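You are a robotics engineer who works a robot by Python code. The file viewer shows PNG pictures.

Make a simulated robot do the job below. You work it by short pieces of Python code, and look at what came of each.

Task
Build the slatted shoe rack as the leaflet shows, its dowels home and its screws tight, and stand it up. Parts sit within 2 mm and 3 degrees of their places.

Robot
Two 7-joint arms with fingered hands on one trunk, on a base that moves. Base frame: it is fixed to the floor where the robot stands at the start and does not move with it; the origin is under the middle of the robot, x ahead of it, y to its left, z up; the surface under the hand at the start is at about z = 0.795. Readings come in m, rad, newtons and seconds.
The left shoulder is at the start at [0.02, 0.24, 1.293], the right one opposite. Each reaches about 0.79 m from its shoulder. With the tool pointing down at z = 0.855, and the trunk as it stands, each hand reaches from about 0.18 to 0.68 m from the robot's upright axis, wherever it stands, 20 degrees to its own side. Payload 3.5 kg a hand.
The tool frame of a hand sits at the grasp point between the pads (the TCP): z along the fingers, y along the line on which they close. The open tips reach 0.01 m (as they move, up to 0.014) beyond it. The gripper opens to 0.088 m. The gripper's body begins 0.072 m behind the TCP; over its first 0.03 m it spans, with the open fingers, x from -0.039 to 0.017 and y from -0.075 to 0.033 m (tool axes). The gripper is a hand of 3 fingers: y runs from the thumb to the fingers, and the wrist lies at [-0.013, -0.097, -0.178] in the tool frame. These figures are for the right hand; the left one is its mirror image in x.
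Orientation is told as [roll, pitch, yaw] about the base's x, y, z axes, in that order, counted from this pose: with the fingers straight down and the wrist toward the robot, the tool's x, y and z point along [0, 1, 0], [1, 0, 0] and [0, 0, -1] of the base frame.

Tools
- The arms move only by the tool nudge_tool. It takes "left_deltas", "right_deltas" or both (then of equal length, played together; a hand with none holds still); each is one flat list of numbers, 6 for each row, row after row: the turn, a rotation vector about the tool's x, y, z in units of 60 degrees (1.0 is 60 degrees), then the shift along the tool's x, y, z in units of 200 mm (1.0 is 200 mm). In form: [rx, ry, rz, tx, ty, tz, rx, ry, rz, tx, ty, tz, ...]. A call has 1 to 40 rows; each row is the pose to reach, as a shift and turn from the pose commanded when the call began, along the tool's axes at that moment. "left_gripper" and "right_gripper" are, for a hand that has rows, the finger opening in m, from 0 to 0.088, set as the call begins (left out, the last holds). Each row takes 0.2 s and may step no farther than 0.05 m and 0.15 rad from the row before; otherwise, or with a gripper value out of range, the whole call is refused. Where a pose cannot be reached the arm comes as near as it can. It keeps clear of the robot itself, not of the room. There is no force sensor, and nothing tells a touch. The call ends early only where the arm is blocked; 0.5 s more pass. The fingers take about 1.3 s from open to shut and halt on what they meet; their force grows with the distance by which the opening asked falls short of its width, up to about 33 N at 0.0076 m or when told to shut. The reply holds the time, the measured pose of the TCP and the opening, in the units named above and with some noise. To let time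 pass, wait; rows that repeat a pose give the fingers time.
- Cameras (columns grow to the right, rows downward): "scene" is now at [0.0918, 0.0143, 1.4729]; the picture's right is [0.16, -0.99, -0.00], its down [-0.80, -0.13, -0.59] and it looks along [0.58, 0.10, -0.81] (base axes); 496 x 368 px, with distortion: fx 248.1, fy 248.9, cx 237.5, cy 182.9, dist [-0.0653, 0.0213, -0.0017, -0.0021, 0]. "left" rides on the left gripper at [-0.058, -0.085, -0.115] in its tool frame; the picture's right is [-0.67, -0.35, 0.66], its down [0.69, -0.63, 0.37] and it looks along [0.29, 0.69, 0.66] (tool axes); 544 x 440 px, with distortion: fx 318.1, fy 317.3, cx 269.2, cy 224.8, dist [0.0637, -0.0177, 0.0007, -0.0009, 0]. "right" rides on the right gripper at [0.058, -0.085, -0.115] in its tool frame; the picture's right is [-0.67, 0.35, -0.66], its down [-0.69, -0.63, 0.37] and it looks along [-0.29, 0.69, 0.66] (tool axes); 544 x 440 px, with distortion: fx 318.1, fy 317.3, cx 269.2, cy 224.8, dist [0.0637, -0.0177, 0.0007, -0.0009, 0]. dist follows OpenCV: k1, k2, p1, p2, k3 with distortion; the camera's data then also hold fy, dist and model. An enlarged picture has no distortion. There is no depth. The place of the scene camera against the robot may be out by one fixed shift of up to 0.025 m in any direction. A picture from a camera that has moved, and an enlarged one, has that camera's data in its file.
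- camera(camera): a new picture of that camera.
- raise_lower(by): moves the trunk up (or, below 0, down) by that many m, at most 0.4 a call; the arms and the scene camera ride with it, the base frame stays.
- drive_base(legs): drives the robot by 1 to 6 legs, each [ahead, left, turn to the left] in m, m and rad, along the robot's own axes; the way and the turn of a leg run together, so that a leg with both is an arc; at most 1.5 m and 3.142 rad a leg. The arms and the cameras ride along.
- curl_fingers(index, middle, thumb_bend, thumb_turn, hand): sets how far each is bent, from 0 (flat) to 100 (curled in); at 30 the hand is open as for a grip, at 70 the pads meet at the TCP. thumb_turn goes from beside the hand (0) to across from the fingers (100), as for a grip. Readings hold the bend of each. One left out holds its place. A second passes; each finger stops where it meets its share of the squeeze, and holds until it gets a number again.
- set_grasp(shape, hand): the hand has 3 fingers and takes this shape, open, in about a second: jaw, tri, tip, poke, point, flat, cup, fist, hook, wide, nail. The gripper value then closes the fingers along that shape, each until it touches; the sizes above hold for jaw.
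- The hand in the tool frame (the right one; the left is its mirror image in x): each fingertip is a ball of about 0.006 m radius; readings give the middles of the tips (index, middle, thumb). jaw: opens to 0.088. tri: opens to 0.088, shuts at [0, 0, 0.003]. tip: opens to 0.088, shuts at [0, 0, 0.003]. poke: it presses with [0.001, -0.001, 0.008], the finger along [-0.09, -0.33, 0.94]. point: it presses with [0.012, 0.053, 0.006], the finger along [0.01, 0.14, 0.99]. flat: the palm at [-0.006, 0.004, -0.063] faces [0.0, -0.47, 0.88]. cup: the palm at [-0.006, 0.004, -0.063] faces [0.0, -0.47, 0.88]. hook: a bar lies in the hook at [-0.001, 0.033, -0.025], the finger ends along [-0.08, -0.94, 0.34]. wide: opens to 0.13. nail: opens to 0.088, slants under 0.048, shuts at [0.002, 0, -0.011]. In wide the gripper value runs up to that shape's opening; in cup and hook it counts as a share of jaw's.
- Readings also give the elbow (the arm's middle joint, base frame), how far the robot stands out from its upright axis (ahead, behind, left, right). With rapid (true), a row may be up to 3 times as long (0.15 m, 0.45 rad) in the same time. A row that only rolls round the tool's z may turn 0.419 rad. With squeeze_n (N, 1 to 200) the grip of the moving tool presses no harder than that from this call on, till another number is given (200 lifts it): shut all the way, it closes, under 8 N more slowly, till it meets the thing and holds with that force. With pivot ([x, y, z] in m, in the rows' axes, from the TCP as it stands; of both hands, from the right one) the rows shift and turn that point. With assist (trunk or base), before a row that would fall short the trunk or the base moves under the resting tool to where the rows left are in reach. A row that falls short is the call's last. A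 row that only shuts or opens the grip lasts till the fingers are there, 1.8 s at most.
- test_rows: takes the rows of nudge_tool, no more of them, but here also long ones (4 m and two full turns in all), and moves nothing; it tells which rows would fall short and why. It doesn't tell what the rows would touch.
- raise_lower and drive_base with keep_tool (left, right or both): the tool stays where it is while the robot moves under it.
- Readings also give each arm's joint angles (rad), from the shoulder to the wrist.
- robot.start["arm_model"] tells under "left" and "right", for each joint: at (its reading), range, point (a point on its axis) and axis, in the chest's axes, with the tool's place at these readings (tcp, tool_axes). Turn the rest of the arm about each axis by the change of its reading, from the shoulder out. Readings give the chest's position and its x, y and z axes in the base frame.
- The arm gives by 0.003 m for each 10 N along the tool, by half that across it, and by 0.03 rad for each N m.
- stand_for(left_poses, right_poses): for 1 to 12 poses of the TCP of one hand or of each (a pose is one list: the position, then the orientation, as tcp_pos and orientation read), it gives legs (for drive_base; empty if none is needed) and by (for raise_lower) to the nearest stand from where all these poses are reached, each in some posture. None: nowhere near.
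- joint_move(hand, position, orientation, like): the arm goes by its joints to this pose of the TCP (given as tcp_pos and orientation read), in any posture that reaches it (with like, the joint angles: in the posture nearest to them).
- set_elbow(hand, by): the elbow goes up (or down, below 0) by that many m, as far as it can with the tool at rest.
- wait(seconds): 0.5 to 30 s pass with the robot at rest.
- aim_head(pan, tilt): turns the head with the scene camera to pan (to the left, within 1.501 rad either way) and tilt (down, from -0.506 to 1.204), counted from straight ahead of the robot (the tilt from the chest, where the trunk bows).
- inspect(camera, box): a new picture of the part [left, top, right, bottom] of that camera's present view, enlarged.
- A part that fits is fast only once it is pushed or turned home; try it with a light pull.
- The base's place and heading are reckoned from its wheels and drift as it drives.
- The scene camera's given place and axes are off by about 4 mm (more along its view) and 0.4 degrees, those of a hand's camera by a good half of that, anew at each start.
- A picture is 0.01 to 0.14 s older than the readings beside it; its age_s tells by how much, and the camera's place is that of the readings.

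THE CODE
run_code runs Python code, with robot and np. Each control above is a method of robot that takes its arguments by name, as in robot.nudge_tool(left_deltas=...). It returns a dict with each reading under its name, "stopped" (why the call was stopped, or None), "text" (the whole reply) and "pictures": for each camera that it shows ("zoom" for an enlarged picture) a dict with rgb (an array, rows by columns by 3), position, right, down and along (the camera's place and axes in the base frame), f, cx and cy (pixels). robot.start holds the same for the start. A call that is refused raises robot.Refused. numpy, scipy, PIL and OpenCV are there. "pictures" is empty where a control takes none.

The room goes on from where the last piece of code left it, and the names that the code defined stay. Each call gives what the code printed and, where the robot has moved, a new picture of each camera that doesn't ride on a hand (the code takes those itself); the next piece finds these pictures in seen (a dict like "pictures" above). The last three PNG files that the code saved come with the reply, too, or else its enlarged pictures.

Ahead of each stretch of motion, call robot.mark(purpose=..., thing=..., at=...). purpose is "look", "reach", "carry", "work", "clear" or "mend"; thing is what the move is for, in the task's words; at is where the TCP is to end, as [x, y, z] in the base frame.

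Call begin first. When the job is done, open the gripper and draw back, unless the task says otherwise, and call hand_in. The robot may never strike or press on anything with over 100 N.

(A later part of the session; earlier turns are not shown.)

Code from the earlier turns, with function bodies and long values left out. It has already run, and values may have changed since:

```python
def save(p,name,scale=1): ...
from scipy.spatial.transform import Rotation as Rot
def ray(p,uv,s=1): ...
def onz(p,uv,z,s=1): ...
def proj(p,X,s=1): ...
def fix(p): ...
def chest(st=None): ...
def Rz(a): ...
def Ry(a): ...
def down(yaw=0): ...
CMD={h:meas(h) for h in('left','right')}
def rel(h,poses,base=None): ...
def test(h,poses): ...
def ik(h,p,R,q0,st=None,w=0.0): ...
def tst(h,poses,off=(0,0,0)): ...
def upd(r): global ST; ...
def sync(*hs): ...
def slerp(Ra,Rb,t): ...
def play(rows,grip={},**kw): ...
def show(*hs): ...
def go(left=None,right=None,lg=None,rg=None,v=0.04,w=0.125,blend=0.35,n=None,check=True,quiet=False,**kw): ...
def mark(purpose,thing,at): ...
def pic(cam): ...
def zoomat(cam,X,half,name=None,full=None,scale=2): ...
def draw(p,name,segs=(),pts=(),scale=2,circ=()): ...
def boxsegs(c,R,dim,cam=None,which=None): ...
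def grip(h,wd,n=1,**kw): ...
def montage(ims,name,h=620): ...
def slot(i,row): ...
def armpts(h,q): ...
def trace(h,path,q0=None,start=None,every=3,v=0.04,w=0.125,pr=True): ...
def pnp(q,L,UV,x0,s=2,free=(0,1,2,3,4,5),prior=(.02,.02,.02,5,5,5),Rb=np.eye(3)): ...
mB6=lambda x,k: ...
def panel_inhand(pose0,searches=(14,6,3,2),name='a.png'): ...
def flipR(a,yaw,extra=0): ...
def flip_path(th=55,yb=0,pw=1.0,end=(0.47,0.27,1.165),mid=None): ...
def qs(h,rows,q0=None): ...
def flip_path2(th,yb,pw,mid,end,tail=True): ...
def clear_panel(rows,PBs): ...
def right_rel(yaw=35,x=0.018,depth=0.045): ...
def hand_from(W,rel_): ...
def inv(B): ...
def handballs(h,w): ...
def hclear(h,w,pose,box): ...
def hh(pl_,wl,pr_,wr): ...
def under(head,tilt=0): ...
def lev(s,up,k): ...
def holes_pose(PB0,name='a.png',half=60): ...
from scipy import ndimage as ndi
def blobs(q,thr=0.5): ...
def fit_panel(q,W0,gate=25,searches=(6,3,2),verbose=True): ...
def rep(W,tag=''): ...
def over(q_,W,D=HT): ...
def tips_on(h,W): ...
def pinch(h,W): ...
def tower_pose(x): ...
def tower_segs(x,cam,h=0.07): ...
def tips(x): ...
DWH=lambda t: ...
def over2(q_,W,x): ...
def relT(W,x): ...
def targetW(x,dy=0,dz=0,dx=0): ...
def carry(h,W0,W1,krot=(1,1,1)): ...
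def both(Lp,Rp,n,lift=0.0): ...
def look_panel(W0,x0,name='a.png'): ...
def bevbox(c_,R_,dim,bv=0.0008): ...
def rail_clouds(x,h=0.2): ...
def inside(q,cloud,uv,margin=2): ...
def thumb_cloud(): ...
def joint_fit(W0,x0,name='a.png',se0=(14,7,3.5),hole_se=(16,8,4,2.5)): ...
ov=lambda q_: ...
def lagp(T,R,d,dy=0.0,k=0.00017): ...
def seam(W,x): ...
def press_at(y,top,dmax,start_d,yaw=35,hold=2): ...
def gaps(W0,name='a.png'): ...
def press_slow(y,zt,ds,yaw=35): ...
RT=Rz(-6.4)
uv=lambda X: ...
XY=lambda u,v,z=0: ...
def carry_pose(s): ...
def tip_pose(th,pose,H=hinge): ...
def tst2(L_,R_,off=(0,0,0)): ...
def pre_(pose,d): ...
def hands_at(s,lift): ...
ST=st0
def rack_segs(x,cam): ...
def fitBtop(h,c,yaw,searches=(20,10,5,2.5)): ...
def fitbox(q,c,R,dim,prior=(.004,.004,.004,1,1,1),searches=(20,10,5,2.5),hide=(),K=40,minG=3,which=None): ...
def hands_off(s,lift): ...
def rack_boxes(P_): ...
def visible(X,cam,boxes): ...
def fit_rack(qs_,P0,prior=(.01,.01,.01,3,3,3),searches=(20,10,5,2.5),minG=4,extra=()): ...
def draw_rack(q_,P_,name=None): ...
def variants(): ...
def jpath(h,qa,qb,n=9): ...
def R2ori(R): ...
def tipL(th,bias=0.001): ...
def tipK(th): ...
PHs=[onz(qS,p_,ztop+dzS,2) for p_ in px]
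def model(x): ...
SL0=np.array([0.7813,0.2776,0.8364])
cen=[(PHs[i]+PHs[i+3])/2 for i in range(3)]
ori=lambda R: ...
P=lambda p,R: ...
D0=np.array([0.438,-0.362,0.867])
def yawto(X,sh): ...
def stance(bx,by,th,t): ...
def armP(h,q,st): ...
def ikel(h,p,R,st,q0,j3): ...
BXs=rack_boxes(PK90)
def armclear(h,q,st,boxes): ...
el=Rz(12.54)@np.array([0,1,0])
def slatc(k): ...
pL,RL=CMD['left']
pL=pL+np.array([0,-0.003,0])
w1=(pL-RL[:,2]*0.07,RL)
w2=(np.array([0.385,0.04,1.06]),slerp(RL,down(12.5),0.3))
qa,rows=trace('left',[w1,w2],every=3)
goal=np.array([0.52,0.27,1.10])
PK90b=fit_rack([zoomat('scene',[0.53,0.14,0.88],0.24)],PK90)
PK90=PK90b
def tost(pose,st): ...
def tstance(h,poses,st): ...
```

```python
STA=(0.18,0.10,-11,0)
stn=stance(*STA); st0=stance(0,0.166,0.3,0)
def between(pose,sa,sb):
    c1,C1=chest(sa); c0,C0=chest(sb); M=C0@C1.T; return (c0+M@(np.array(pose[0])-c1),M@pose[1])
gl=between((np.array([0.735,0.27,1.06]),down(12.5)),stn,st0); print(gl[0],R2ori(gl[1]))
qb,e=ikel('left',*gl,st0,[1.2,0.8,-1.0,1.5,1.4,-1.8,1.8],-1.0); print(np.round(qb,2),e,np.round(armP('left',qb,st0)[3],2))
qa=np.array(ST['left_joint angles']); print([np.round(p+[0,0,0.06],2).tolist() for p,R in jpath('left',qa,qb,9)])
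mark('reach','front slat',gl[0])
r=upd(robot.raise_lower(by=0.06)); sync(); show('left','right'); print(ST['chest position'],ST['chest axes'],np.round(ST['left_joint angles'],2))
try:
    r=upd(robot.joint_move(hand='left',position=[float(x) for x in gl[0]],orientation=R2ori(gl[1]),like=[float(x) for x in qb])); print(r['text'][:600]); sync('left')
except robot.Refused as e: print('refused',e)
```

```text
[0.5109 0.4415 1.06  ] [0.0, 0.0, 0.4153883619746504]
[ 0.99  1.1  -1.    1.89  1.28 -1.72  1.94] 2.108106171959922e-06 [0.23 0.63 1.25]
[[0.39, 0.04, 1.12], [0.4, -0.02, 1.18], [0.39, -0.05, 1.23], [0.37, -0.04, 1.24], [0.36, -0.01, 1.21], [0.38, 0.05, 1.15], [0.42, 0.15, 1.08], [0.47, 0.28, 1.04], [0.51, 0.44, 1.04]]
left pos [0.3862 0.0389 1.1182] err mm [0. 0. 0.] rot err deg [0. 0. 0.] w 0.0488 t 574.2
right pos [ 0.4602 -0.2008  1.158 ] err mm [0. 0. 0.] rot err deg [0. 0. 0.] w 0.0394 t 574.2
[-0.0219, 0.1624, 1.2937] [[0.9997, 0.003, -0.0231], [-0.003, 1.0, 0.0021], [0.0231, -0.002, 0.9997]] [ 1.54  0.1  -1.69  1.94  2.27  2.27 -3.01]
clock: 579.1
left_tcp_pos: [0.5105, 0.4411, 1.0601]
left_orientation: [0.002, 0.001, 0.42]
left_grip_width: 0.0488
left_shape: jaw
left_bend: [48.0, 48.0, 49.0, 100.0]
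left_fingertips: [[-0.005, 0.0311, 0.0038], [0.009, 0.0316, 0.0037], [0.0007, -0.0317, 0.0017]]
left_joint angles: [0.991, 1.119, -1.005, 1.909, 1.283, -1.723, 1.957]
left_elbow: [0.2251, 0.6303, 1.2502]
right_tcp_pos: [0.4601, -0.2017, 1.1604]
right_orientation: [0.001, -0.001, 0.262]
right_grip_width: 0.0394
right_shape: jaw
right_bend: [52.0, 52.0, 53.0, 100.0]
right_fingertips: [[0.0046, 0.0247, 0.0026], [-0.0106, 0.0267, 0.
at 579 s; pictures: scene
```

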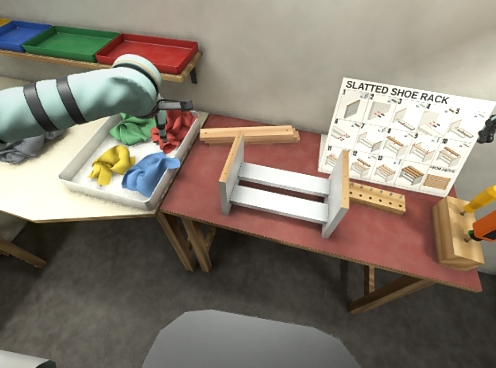

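```python
sync()
def short(t): return 'ok' if 'every row' in t else t[t.find('(')+1:][:48]
for sta in [(0.18,0.10,-11,0),(0.17,0.12,-12,0),(0.16,0.10,-15,0)]:
    st=stance(*sta); sh=armP('right',np.array(ST['right_joint angles']),st)[1]; print(sta,np.round(sh,2))
    for k,X in enumerate(PHs):
        o=[]
        for yw in (10,35,60,80):
            ps_=[(np.array([X[0],X[1],z]),down(yw)) for z in (1.22,1.15)]
            o.append(short(tstance('right',ps_,st)))
        print(k,o)
    print('driver',[short(tstance('right',[(np.array([D0[0],D0[1],z]),down(yw)) for z in (1.1,0.99,1.12)],st)) for yw in (-8,)])
    print('block',[short(tstance('right',[(np.r_[slot(i,1)[:2],z],down(0)) for z in (1.1,0.99,0.83)],st)) for i in (1,6)])
    for k in range(3):
        print('slat',k,short(tstance('left',[(slatc(k)+[0,0,z],Rz(12.5)@Ry(0)@down(0)) for z in (0.15,-0.008)],st)),'place',short(tstance('left',[(cen[k]+[0,0,z],down(-5.3)) for z in (0.06,0.005)],st)))
```

```text
(0.18, 0.1, -11, 0) [ 0.16 -0.14  1.3 ]
0 ["row 1: the arm would meet the robot's body; shor", 'ok', 'ok', 'ok']
1 ['row 1: the arm would meet the other arm; short b', 'row 1: the arm would meet the other arm; short b', 'row 1: the arm would meet the other arm; short b', 'row 1: the arm would meet the other arm; short b']
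2 ['row 1: the arm would meet the other arm; short b', 'row 1: the arm would meet the other arm; short b', 'row 1: the arm would meet the other arm; short b', 'row 1: the arm would meet the other arm; short b']
3 ['row 1: joint 4, 6 at its end (1 is at the should', 'row 2: joint 4, 6 at its end (1 is at the should', 'ok', 'ok']
4 ['ok', 'ok', 'ok', 'ok']
5 ['ok', 'ok', 'ok', 'ok']
driver ['ok']
block ['ok', 'ok']
slat 0 ok place row 1: joint 4, 6 at its end (1 is at the should
slat 1 ok place ok
slat 2 ok place ok
(0.17, 0.12, -12, 0) [ 0.15 -0.12  1.3 ]
0 ['ok', 'ok', 'ok', 'ok']
1 ['row 1: the arm would meet the other arm; short b', 'row 1: the arm would meet the other arm; short b', 'row 1: the arm would meet the other arm; short b', 'row 1: the arm would meet the other arm; short b']
2 ['row 1: the arm would meet the other arm; short b', 'row 1: the arm would meet the other arm; short b', 'row 1: the arm would meet the other arm; short b', 'row 1: the arm would meet the other arm; short b']
3 ['row 2: joint 4, 6 at its end (1 is at the should', 'row 2: joint 4, 6 at its end (1 is at the should', 'ok', 'ok']
4 ['ok', 'ok', 'ok', 'ok']
5 ['ok', 'ok', 'ok', 'ok']
driver ['ok']
block ['ok', 'ok']
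slat 0 ok place ok
slat 1 ok place ok
slat 2 ok place ok
(0.16, 0.1, -15, 0) [ 0.12 -0.14  1.3 ]
0 ["row 1: the arm would meet the robot's body; shor", 'ok', 'ok', 'ok']
1 ['row 1: the arm would meet the other arm; short b', 'row 1: the arm would meet the other arm; short b', 'row 1: the arm would meet the other arm; short b', 'row 1: the arm would meet the other arm; short b']
2 ['row 1: the arm would meet the other arm; short b', 'row 1: the arm would meet the other arm; short b', 'row 1: the arm would meet the other arm; short b', 'row 1: the arm would meet the other arm; short b']
3 ['ok', 'ok', 'ok', 'ok']
4 ['ok', 'ok', 'ok', 'ok']
5 ['ok', 'ok', 'ok', 'ok']
driver ['ok']
block ['ok', 'ok']
slat 0 ok place row 1: joint 4, 6 at its end (1 is at the should
slat 1 ok place ok
slat 2 ok place ok
at 579 s; pictures: scene
```

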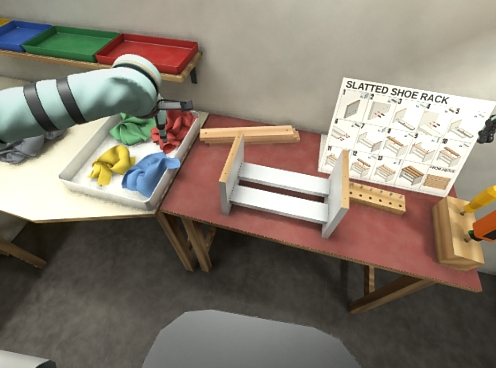

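```python
q=pic('scene')
z=robot.inspect(camera='scene',box=[90,20,310,183])['pictures']['zoom']; z['cam']='scene'; z=fix(z); save(z,'a.png',2)
for name,u in (('back',(199,53)),('front',(182,78)),('bracket low',(195,84))):
    o,d=ray(q,np.array(u)); s=(0.87-uv(o)[0])/((RT.T@d)[0]); print(name,np.round(o+s*d,3),[np.round(onz(q,np.array(u),zz),2).tolist() for zz in (0.95,1.0,1.05)])
zr=zoomat('scene',[0.53,0.14,0.88],0.24); PK91=fit_rack([zr],PK90); save(zr,'b.png',2); print(PK91[0],Rot.from_matrix(PK91[1]@PK90[1].T).as_rotvec())
```

```text
back [0.928 0.471 1.041] [[1.11, 0.53, 0.95], [1.01, 0.5, 1.0], [0.91, 0.47, 1.05]]
front [0.938 0.556 0.933] [[0.91, 0.54, 0.95], [0.83, 0.51, 1.0], [0.75, 0.48, 1.05]]
bracket low [0.932 0.505 0.915] [[0.88, 0.48, 0.95], [0.8, 0.46, 1.0], [0.73, 0.43, 1.05]]
  inl 394 / 423 shift [ 0.5 -0.  -0.5] rot [-0.06 -0.21  0.17]
[ 0.5183 -0.0126  0.8812] [-0.0011 -0.0037  0.003 ]
at 579 s; pictures: a.png, b.png
```

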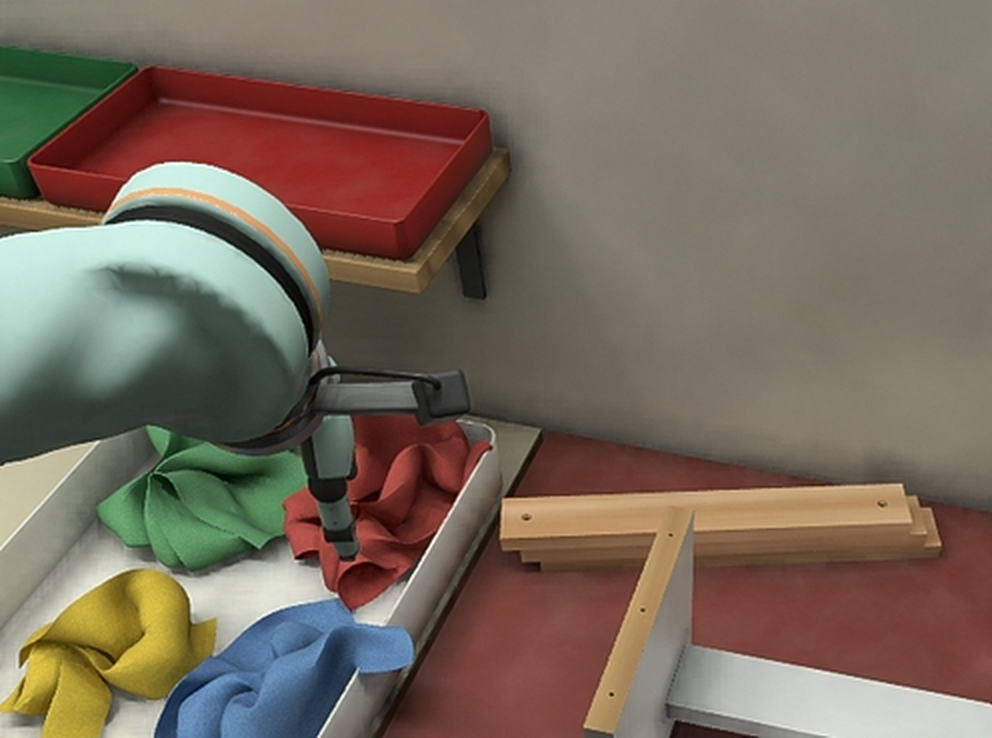

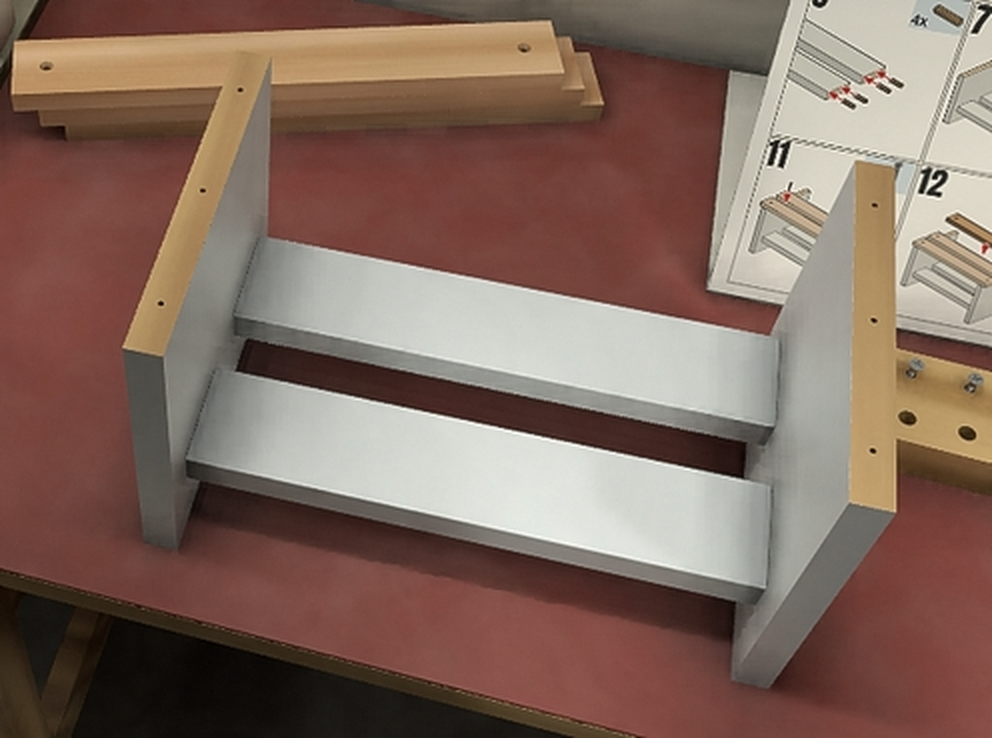

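```python
def drive_to(bx,by,th,**kw):
    x,y,hd=ST['robot x, y, heading']; d=Rz(-np.degrees(hd))@np.array([bx-x,by-y,0]); t=np.radians(th)-hd
    al=Rz(-np.degrees(t/2))@d/np.sinc(t/2/np.pi)
    r=upd(robot.drive_base(legs=[[float(al[0]),float(al[1]),float(t)]],**kw)); sync(); print(ST['robot x, y, heading'],r['stopped'],r['text'].split('clock')[0]); return r
mark('reach','front slat',[0.73,0.28,1.06])
drive_to(0.17,0.12,-12); show('left','right')
q=pic('scene'); zr=zoomat('scene',[0.53,0.14,0.88],0.25); draw_rack(zr,PK91,'a.png')
save(pic('left'),'b.png',2)
```

```text
[0.1665, 0.1213, -0.21] None 
left pos [0.7256 0.2793 1.0589] err mm [0. 0. 0.] rot err deg [0. 0. 0.] w 0.0488 t 581.2
right pos [ 0.5401 -0.3377  1.1591] err mm [0. 0. 0.] rot err deg [0. 0. 0.] w 0.0394 t 581.2
at 581 s; pictures: scene, a.png, b.png
```

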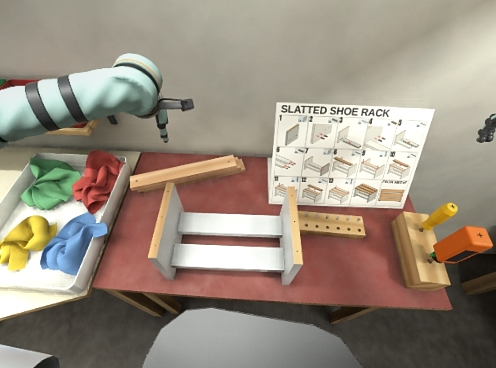

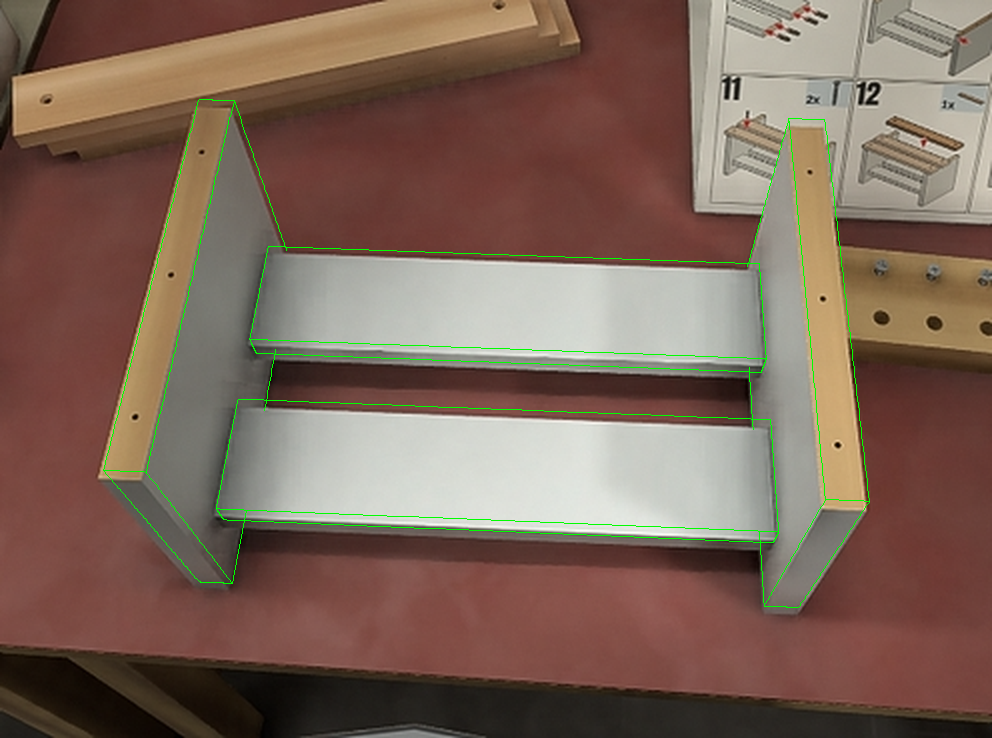

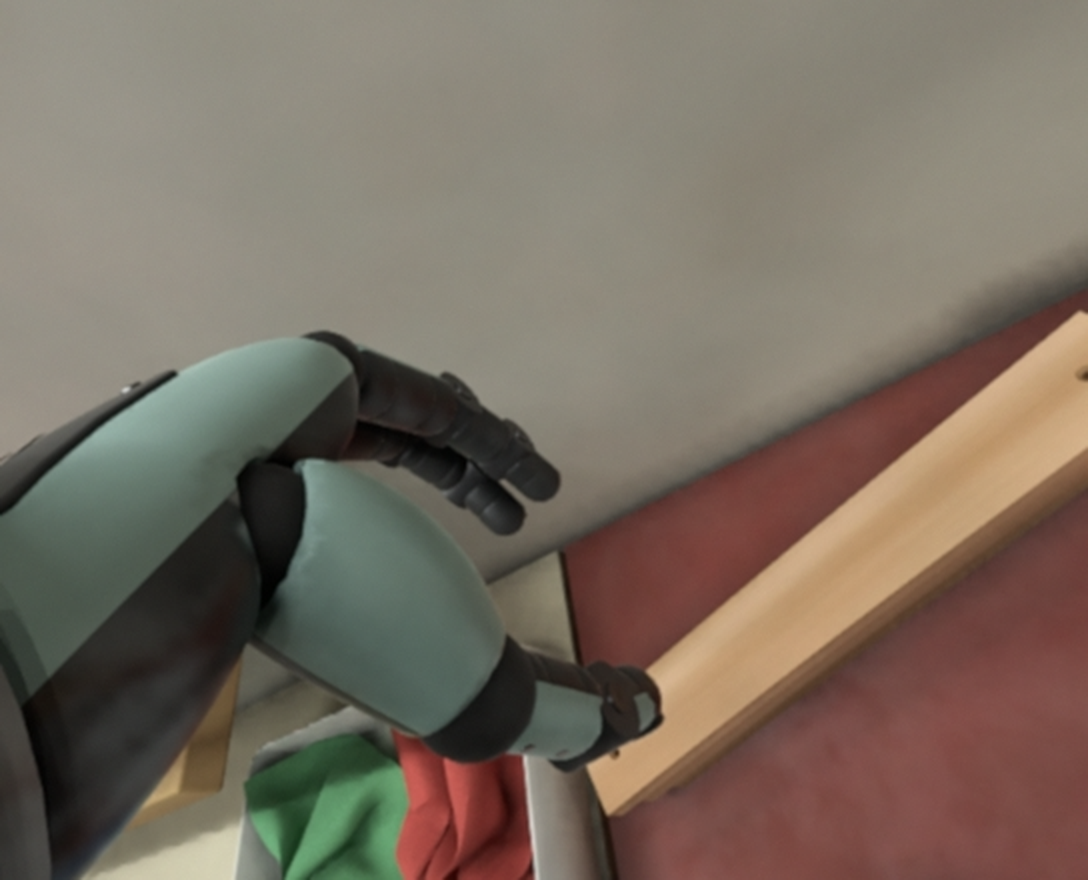

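```python
PK92=fit_rack([zr],PK91); print(PK92[0])
def darkspot(q,X,r=14,frac=0.6):
    """centroid of the dark spot near the projection of X"""
    u,v=proj(q,X)[0]; g=q['rgb'].astype(float).sum(2); H,W=g.shape
    for it in range(2):
        x0,x1,y0,y1=max(0,int(u-r)),min(W,int(u+r+1)),max(0,int(v-r)),min(H,int(v+r+1)); s=ndi.gaussian_filter(g[y0:y1,x0:x1],0.6)
        bg=np.median(s); lo=s.min(); m=s<bg-frac*(bg-lo)*0.8; lab,n=ndi.label(m); k=lab[np.unravel_index(s.argmin(),s.shape)]
        w=(bg-s)*(lab==k); yy,xx=np.mgrid[y0:y1,x0:x1]; u,v=(w*xx).sum()/w.sum(),(w*yy).sum()/w.sum()
    return np.array([u,v]),int((lab==k).sum())
ztop=PK92[0][2]+0.086; print('ztop',ztop)
sh_=PK92[0]-PK91[0]
PH2=[];ims=[]
for X in PHs:
    X=X+sh_; zq=zoomat('scene',X,0.03); u,n=darkspot(zq,X,r=22); Y=onz(zq,u,ztop); PH2.append(Y); print(np.round(Y,4),n); ims.append(draw(zq,None,pts=[Y],scale=1))
print([round(np.linalg.norm(PH2[i]-PH2[i+3]),4) for i in range(3)])
montage(ims,'a.png',3) if False else None
zs=zoomat('scene',SL0,0.2); 
SD=(0.0477,0.3423,0.0143)
PSs=fitbox(zs,SL0+sh_-[0,0,0.007],Rz(12.54),SD,prior=(.004,.004,.001,.3,.3,1),searches=(8,4,2.5)); print(PSs[0],np.degrees(Rot.from_matrix(PSs[1]).as_rotvec()))
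draw(zs,'b.png',segs=boxsegs(*PSs,SD,cam=zs['position']),pts=[PSs[0]+PSs[1]@[0,s*0.1497,0.00715] for s in (-1,1)])
zd=zoomat('scene',[0.44,-0.36,0.95],0.13); save(zd,'c.png',2)
```

```text
inl 403 / 424 shift [-3.5  1.7 -0.6] rot [-0.18 -0.02 -0.12]
[ 0.5148 -0.0109  0.8806]
ztop 0.9666047865678584
[0.4734 0.2934 0.9666] 40
[0.5416 0.2871 0.9666] 30
[0.6098 0.2809 0.9666] 29
[ 0.446  -0.0048  0.9666] 39
[ 0.5143 -0.0111  0.9666] 34
[ 0.5826 -0.0176  0.9666] 28
[np.float64(0.2994), np.float64(0.2995), np.float64(0.2997)]
  inl 261 / 272 shift [-0.3 -0.1  2.9] rot [ 0.03 -0.95 -0.13]
[0.7775 0.2792 0.8317] [-0.0753 -0.9502 12.4066]
at 581 s; pictures: b.png, c.png
```

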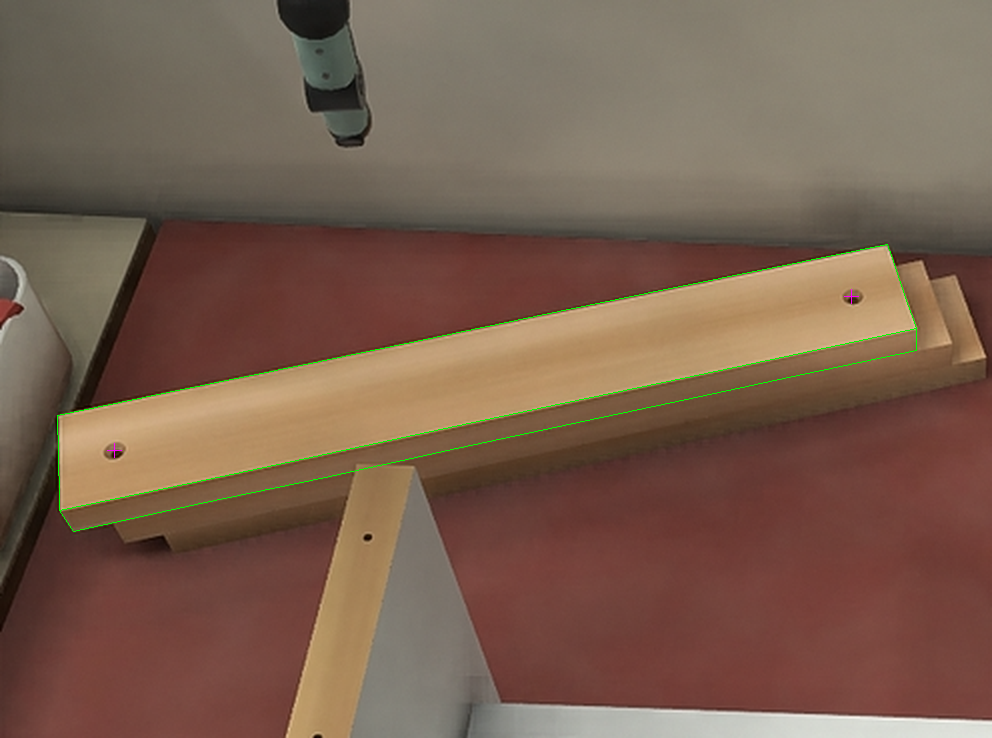

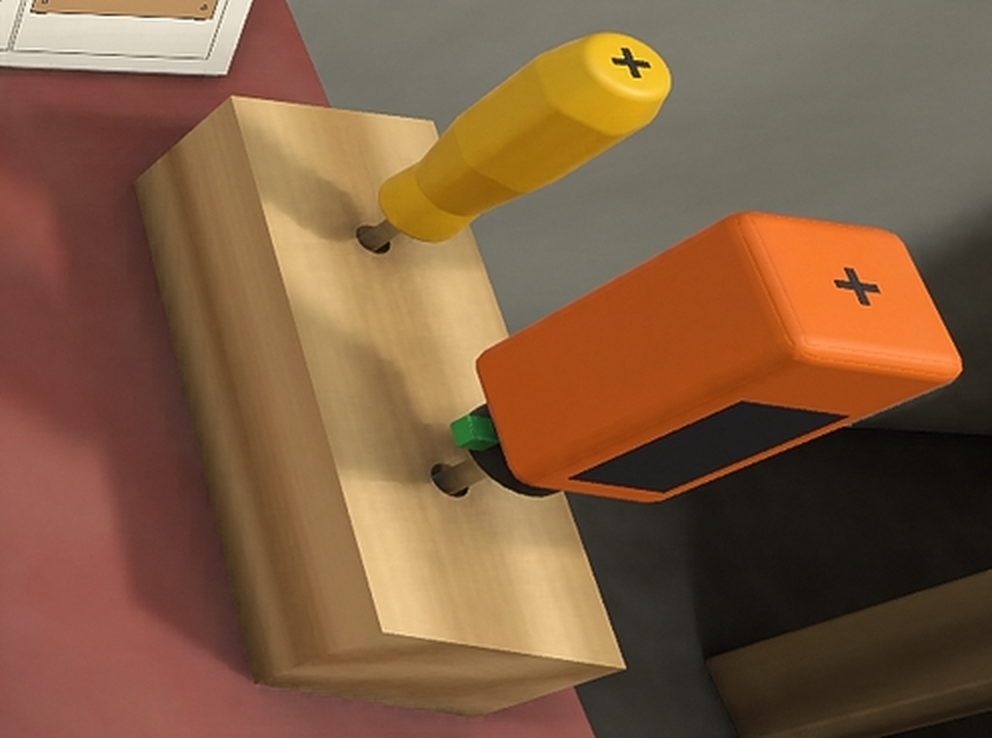

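```python
ql=pic('left')
PSl=fitbox(ql,PSs[0]*[1,1,0]+[0,0,0.8293],Rz(12.4),SD,prior=(.004,.004,.001,.3,.3,1),searches=(8,4,2.5),which=None); print(PSl[0],np.degrees(Rot.from_matrix(PSl[1]).as_rotvec()))
draw(ql,'a.png',segs=boxsegs(*PSl,SD,cam=ql['position']),pts=[PSl[0]+PSl[1]@[0,s*0.1497,0.00715] for s in (-1,1)])
BXs=rack_boxes(PK92)
for tx in (0,4):
  for off in (0,-0.015):
    Rg=Rz(12.4)@Ry(-tx)@down(0) if False else Rz(12.4)@Ry(tx)@down(0)
    pg=PSs[0]*[1,1,0]+[0,0,0.8325]+el*off
    o=[]
    for j3 in (-0.4,-0.7,-1.0,-1.4):
        q_,e=ikel('left',pg,Rg,ST,[0.9,0.5,j3,1.1,0.9,-1.3,1.3],j3); o.append((int(1000*armclear('left',q_,ST,BXs)),round(q_[3],2),round(e,3)))
    print(tx,off,np.round(armP('left',q_,ST)[5],3),o,min(hclear('left',0.07,(pg,Rg),b)[0] for b in BXs))
qe,rows=trace('left',[(pg+[0,0,0.08],Rg),(pg,Rg)],every=2)
```

```text
inl 170 / 190 shift [  6.   15.8 -19.5] rot [  3.95 -17.99   0.17]
[0.7835 0.295  0.8098] [  1.9868 -18.3431  12.4664]
0 0 [0.68  0.271 1.01 ] [(9, np.float64(1.15), np.float64(0.0)), (9, np.float64(1.16), np.float64(0.0)), (9, np.float64(1.16), np.float64(0.0)), (9, np.float64(1.17), np.float64(0.0))] 11
0 -0.015 [0.683 0.256 1.01 ] [(11, np.float64(1.12), np.float64(0.0)), (13, np.float64(1.12), np.float64(0.0)), (13, np.float64(1.13), np.float64(0.0)), (13, np.float64(1.13), np.float64(0.0))] 15
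4 0 [0.692 0.274 1.017] [(19, np.float64(1.1), np.float64(0.0)), (22, np.float64(1.11), np.float64(0.0)), (22, np.float64(1.11), np.float64(0.0)), (22, np.float64(1.12), np.float64(0.0))] 24
4 -0.015 [0.696 0.259 1.017] [(20, np.float64(1.07), np.float64(0.0)), (25, np.float64(1.07), np.float64(0.0)), (25, np.float64(1.08), np.float64(0.0)), (25, np.float64(1.08), np.float64(0.0))] 28
0 [0.73  0.278 1.046] [ 0.98  1.09 -1.01  1.87  1.25 -1.69  1.93] elbow [0.49 0.52 1.24] 
2 [0.754 0.272 0.983] [ 0.92  0.96 -1.05  1.65  1.11 -1.53  1.83] elbow [0.5  0.5  1.21] 
4 [0.779 0.265 0.906] [ 0.89  0.79 -1.1   1.34  0.98 -1.31  1.69] elbow [0.5  0.46 1.17] 
6 [0.781 0.265 0.843] [ 0.85  0.67 -1.14  1.12  0.86 -1.13  1.63] elbow [0.5  0.43 1.14] 
7 [0.781 0.265 0.832] [ 0.85  0.65 -1.15  1.08  0.84 -1.09  1.62] elbow [0.5  0.43 1.14] 
max joint step 0.16
at 581 s; pictures: a.png
```

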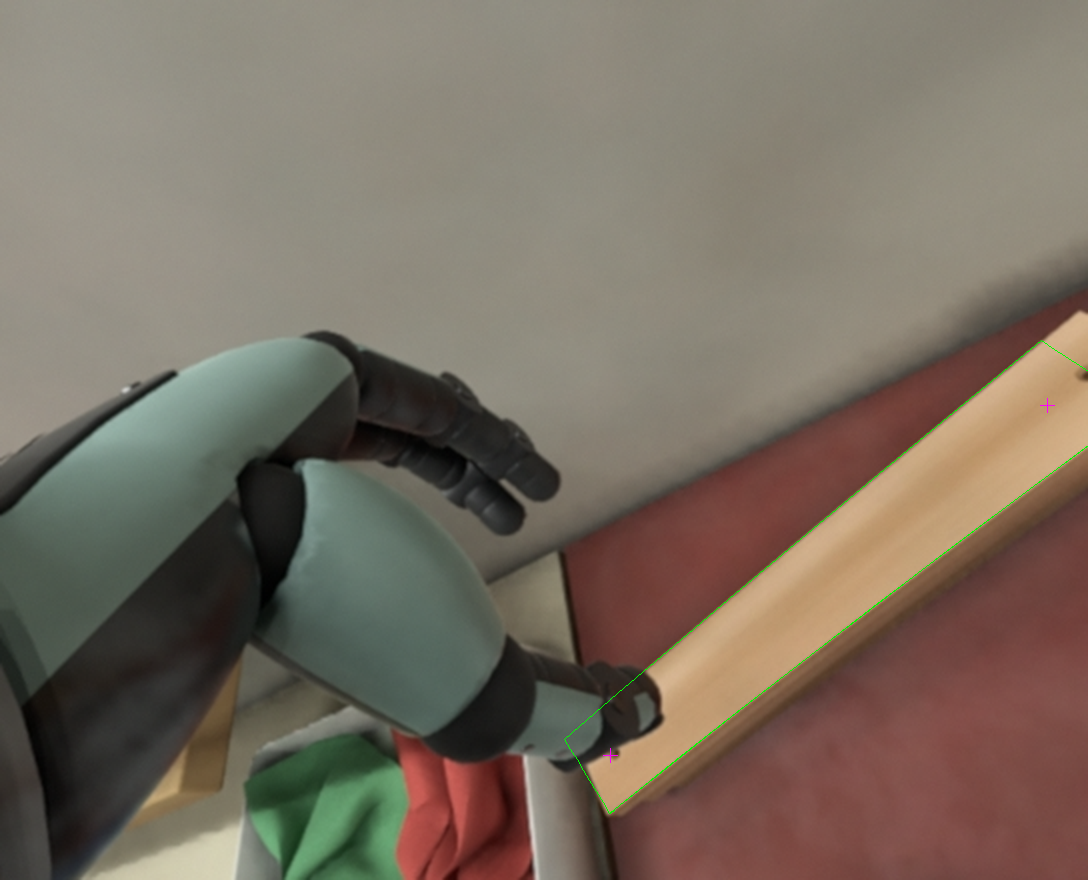

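```python
a=onz(ql,np.array([616,753]),0.8364,2); b=onz(ql,np.array([1085,375]),0.8364,2); print(a,b,np.linalg.norm(a-b),(a+b)/2,np.degrees(np.arctan2(-(a-b)[0],(a-b)[1])))
for u in [(608,815),(1080,311)]: print(onz(ql,np.array(u),0.8364,2))
print([PSs[0]+PSs[1]@[s*0.02385,-s*0.171,0.00715] for s in (-1,1)])
print(ST['left_fingertips'])
```

```text
[0.7434 0.4233 0.8364] [0.8092 0.1335 0.8364] 0.29716246588943457 [0.7763 0.2784 0.8364] 12.803581244881274
[0.7164 0.4391 0.8364]
[0.8374 0.1168 0.8364]
[array([0.7173, 0.4411, 0.8379]), array([0.8374, 0.1173, 0.8398])]
[[-0.005, 0.0311, 0.0038], [0.009, 0.0316, 0.0037], [0.0007, -0.0317, 0.0017]]
at 581 s; pictures: none, as the robot has not moved
```

```python
Rg=Rz(12.5)@Ry(1)@down(0); pg=np.array([0.7772,0.279,0.8325])-el*0.002
mark('reach','front slat',pg)
go(left=[(pg+[0,0,0.09],Rg),(pg+[0,0,0.022],Rg)],lg=0.068)
print(np.round(ST['left_joint angles'],2), int(1000*armclear('left',np.array(ST['left_joint angles']),ST,BXs)))
ql=pic('left'); draw(ql,'a.png',segs=boxsegs(np.array([0.777,0.279,0.8293]),Rz(12.5),SD,cam=ql['position']))
zoomat('scene',[0.68,0.28,0.97],0.12,'b.png')
```

```text
left pos [0.7768 0.2777 0.8547] err mm [-0.8  0.7  0.2] rot err deg [ 0.17 -0.22  0.28] w 0.0658 t 583.9
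[ 0.83  0.74 -1.14  1.25  0.8  -1.17  1.72] 29
at 584 s; pictures: scene, a.png, b.png
```

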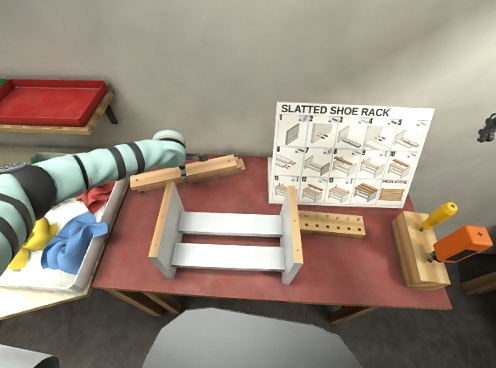

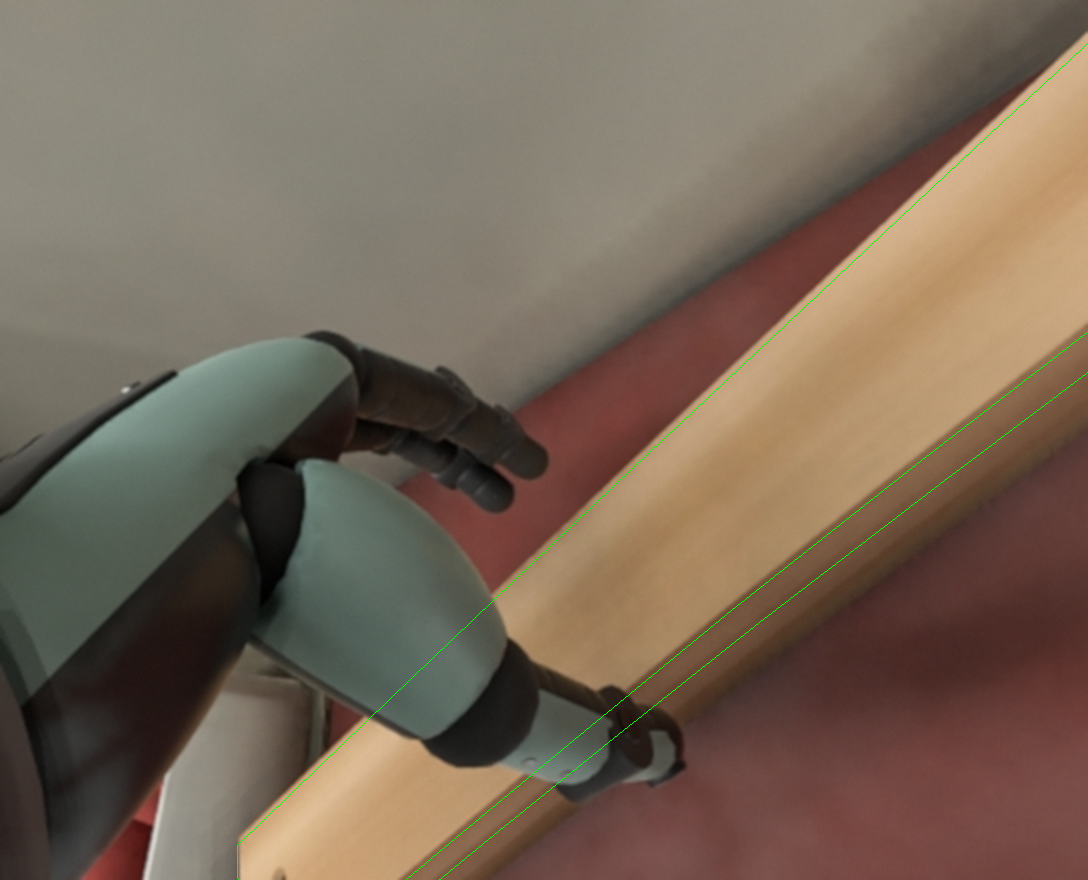

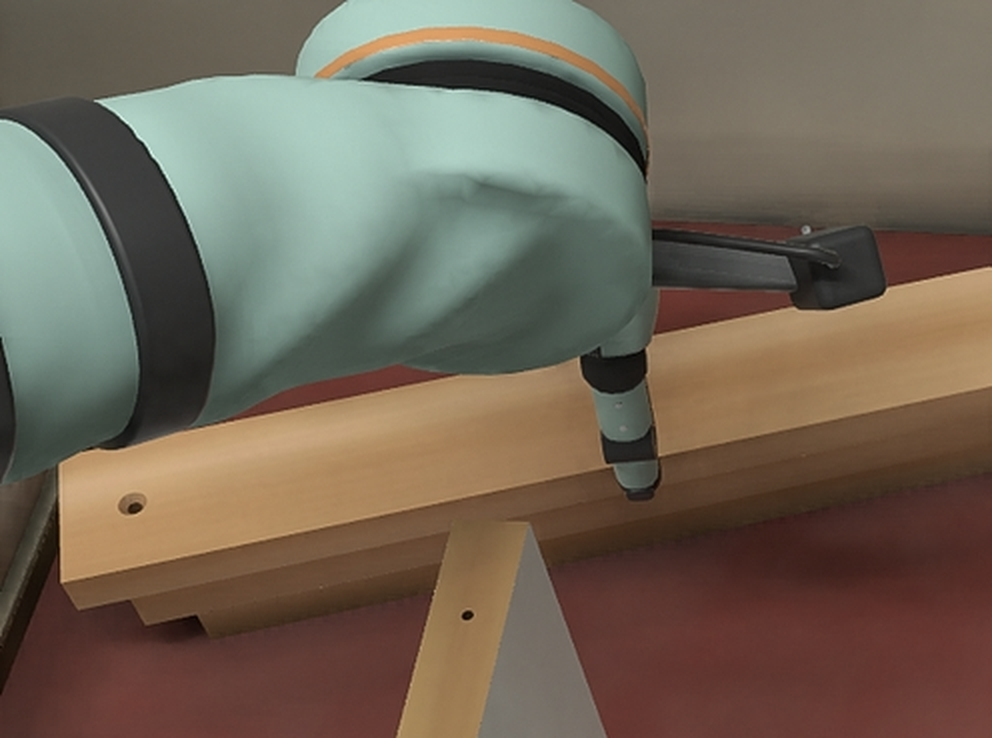

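```python
pg=pg+np.array([0.001,0,0.0005])
go(left=[(pg,Rg)],v=0.015)
grip('left',0.040,n=2)
ql=pic('left'); draw(ql,'a.png',segs=boxsegs(np.array([0.777,0.279,0.8293]),Rz(12.5),SD,cam=ql['position']))
zoomat('scene',[0.76,0.28,0.83],0.07,'b.png')
```

```text
left pos [0.778  0.2774 0.8344] err mm [-0.6  0.4  1.4] rot err deg [ 0.17 -0.22  0.28] w 0.0658 t 585.0
left pos [0.7782 0.2777 0.8345] err mm [-0.4  0.7  1.5] rot err deg [ 0.18 -0.28  0.28] w 0.0407 t 586.5
[[-0.0053, 0.0283, 0.0032], [0.009, 0.029, 0.0026], [-0.0002, -0.0264, 0.0013]] [50.0, 49.0, 55.0, 100.0]
at 587 s; pictures: scene, a.png, b.png
```

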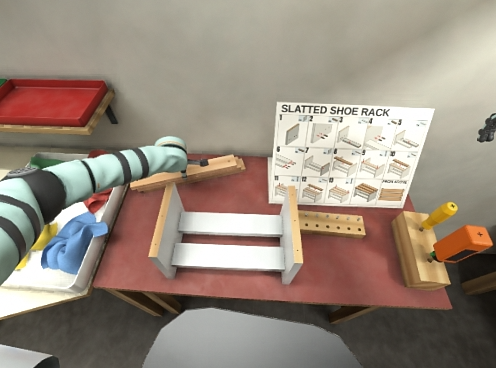

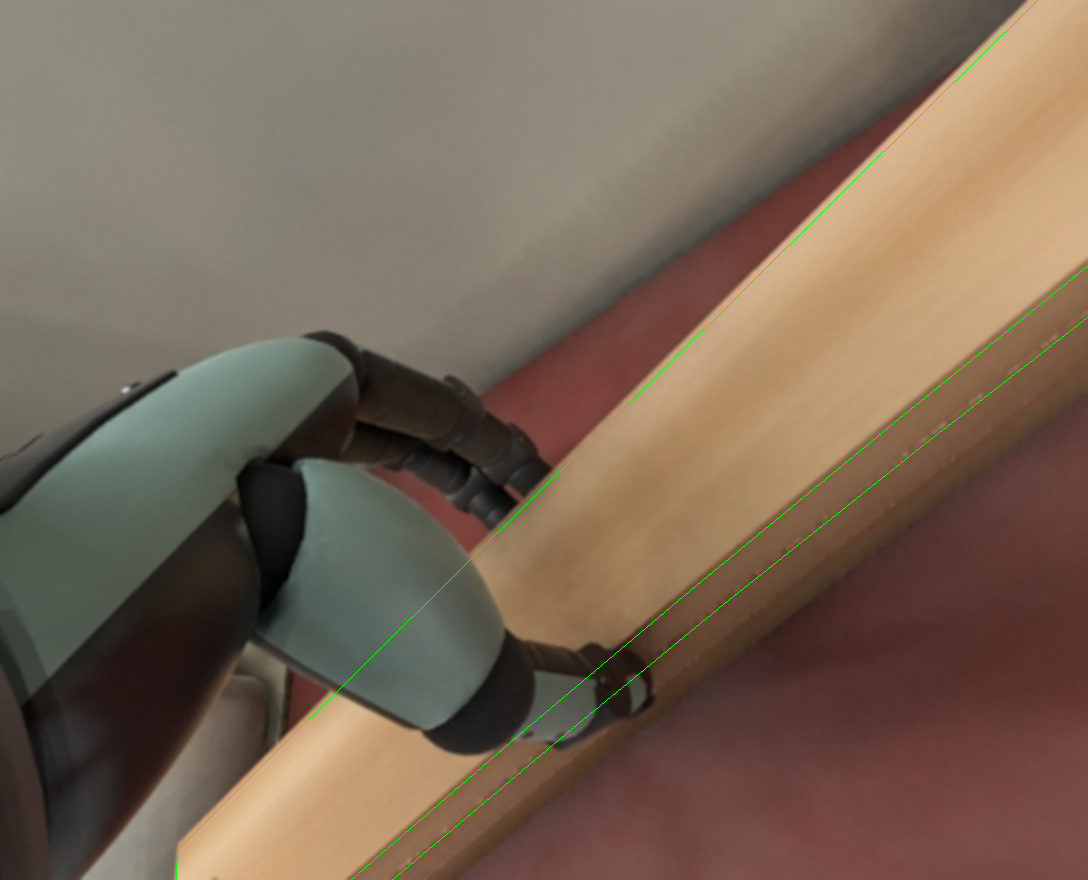

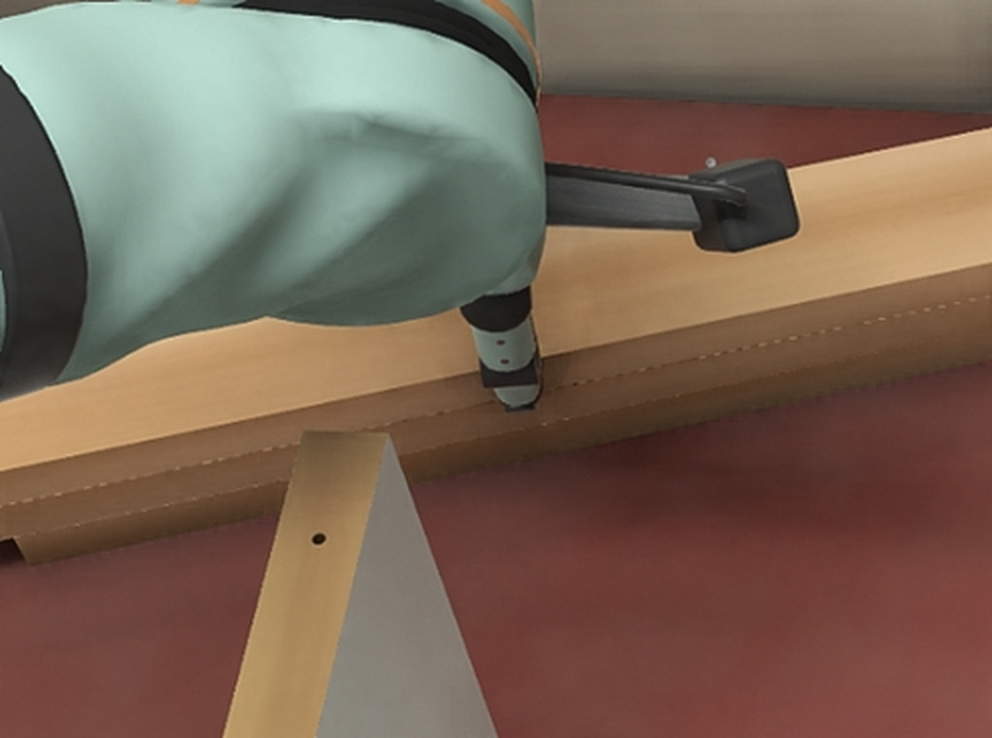

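```python
mark('carry','front slat',[0.46,0.144,0.98])
Rg=CMD['left'][1]
go(left=[(pg+[0,0,0.03],Rg),(pg+[-0.01,-0.025,0.09],Rg)],v=0.025)
zs=zoomat('scene',CMD['left'][0],0.22,'b.png'); save(pic('left'),'a.png',2); print(ST['left_fingertips'])
```

```text
left pos [0.7677 0.2551 0.9245] err mm [-0.9  3.1  1.5] rot err deg [ 0.24 -0.27  0.16] w 0.0423 t 588.1
[[-0.0056, 0.0277, 0.0045], [0.0089, 0.0282, 0.0031], [-0.0001, -0.0293, 0.0034]]
at 588 s; pictures: scene, b.png, a.png
```

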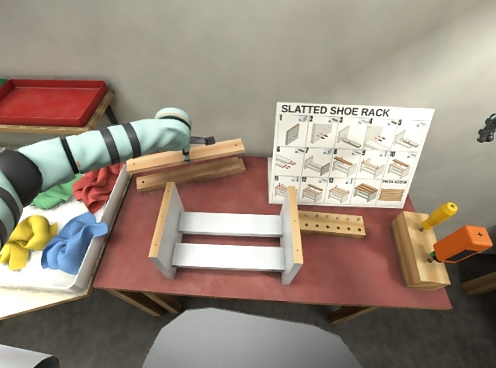

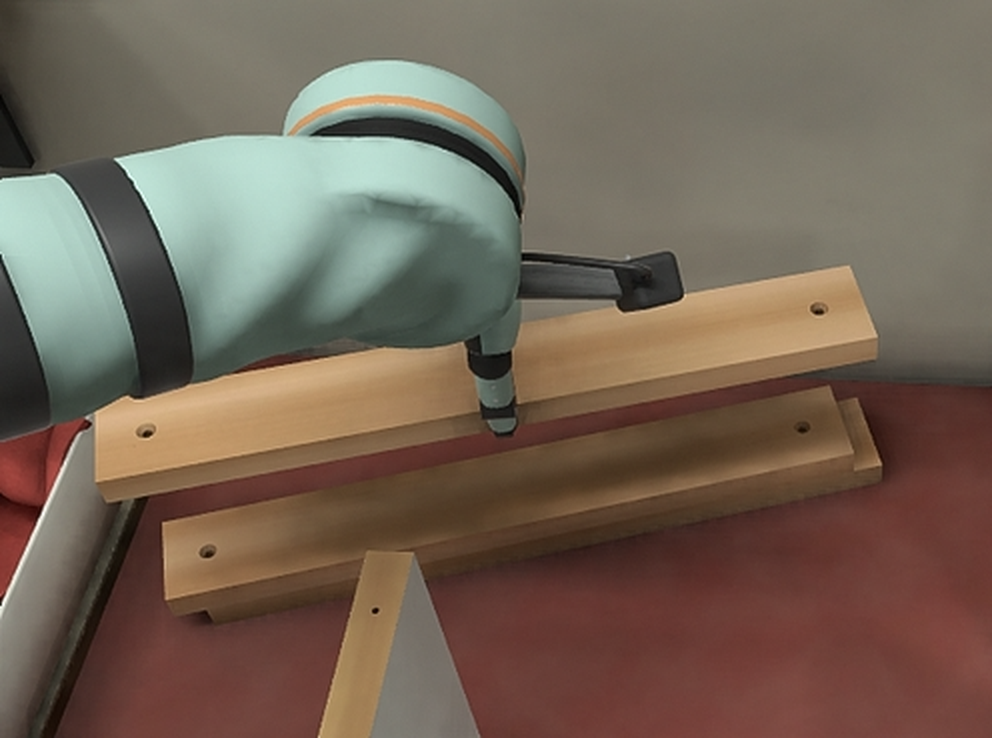

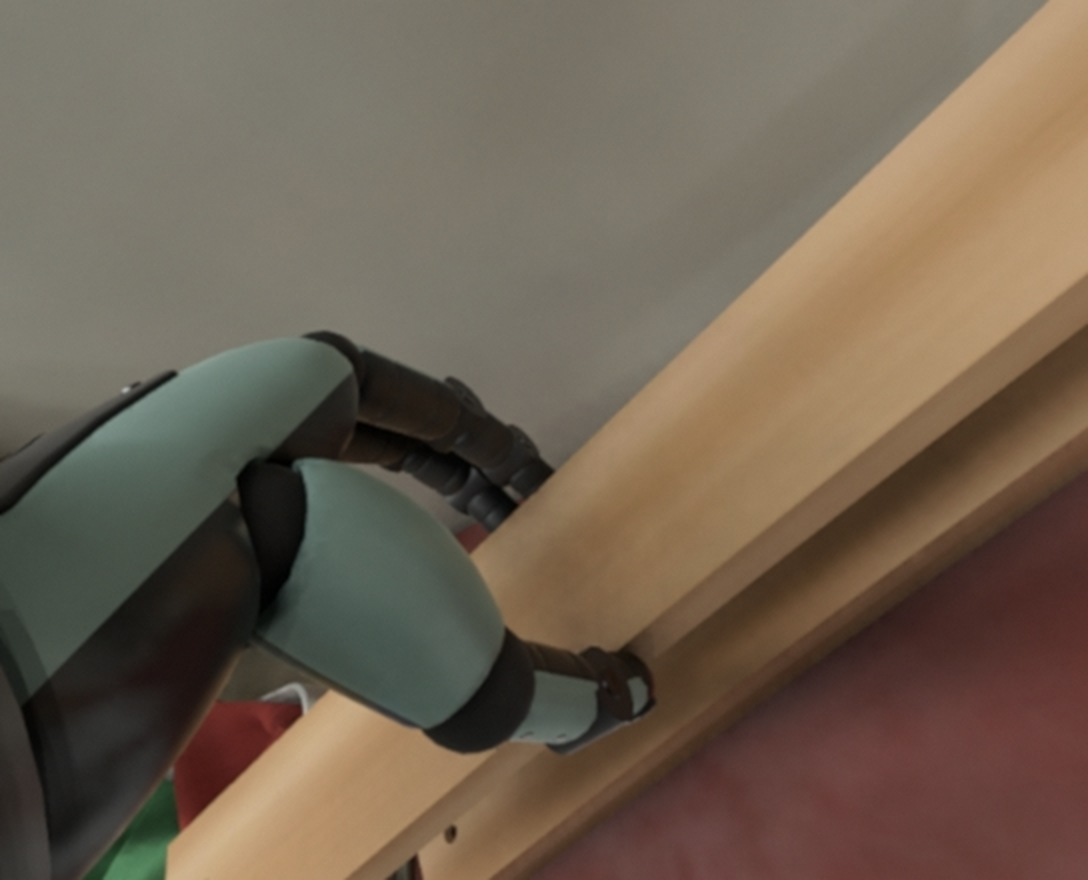

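```python
cen=[(PH2[i]+PH2[i+3])/2 for i in range(3)]; d_=PH2[0]+PH2[1]+PH2[2]-PH2[3]-PH2[4]-PH2[5]; yawK=np.degrees(np.arctan2(-d_[0],d_[1])); print(cen,yawK)
Rp=Rz(yawK)@Ry(1)@down(0)
for back in (0,0.03,0.06):
    st=stance(0.1665-back,0.1213,-12,0)
    Lp=[(np.array([0.72,0.22,1.03]),Rz(5)@Ry(1)@down(0)),(cen[0]+[0,0,0.05],Rp),(cen[0]+[0,0,0.009],Rp)]
    qL=np.array(ST['left_joint angles'])
    for ps in Lp: qL,e=ik('left',*ps,qL,st)
    print(back,'L',np.round(qL,2),round(e,4),short(tstance('left',Lp,st)))
    for yw in (20,40,60):
        Rr=[(np.array([0.55,-0.2,1.2]),down(yw)),(np.r_[PH2[3][:2],1.21],down(yw)),(np.r_[PH2[3][:2],1.13],down(yw))]
        qR=np.array(ST['right_joint angles'])
        for ps in Rr: qR,e=ik('right',*ps,qR,st)
        t=robot.test_rows(left_deltas=rel('left',[tost(p,st) for p in Lp]),right_deltas=rel('right',[tost(p,st) for p in Rr]))['text'].split('\n')[0]
        print('   ',yw,np.round(qR,2),round(e,4),t[:150])
```

```text
[array([0.4597, 0.1443, 0.9666]), array([0.528 , 0.138 , 0.9666]), array([0.5962, 0.1317, 0.9666])] -5.229275273085627
0 L [ 0.8   0.63 -1.37  2.42  1.26 -2.53  2.79] 0.0 ok
    20 [ 1.13  0.87 -0.96  2.51  1.56 -1.95  1.88] 0.0295 right hand would fall short: row 2, 3 (row 2: joint 4, 6 at its end (1 is at the shoulder); short by 0.013 m and 0.0 rad; the last pose is in reach wi
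    40 [ 1.05  0.96 -0.88  2.51  1.55 -1.61  1.28] 0.0064 every row is in reach
    60 [ 0.98  0.97 -0.8   2.43  1.74 -1.46  0.73] 0.0 every row is in reach
0.03 L [ 0.84  0.68 -1.33  2.36  1.18 -2.34  2.62] 0.0001 ok
    20 [ 1.18  0.89 -1.    2.48  1.5  -1.82  1.76] 0.0 every row is in reach
    40 [ 1.06  0.93 -0.88  2.42  1.56 -1.58  1.18] 0.0 every row is in reach
    60 [ 0.99  0.92 -0.79  2.31  1.76 -1.47  0.65] 0.0 every row is in reach
0.06 L [ 0.86  0.72 -1.3   2.29  1.13 -2.19  2.48] 0.0 ok
    20 [ 1.16  0.86 -0.98  2.37  1.49 -1.78  1.65] 0.0 every row is in reach
    40 [ 1.06  0.89 -0.86  2.3   1.57 -1.57  1.09] 0.0 every row is in reach
    60 [ 1.01  0.87 -0.79  2.2   1.78 -1.48  0.58] 0.0 every row is in reach
at 588 s; pictures: scene
```

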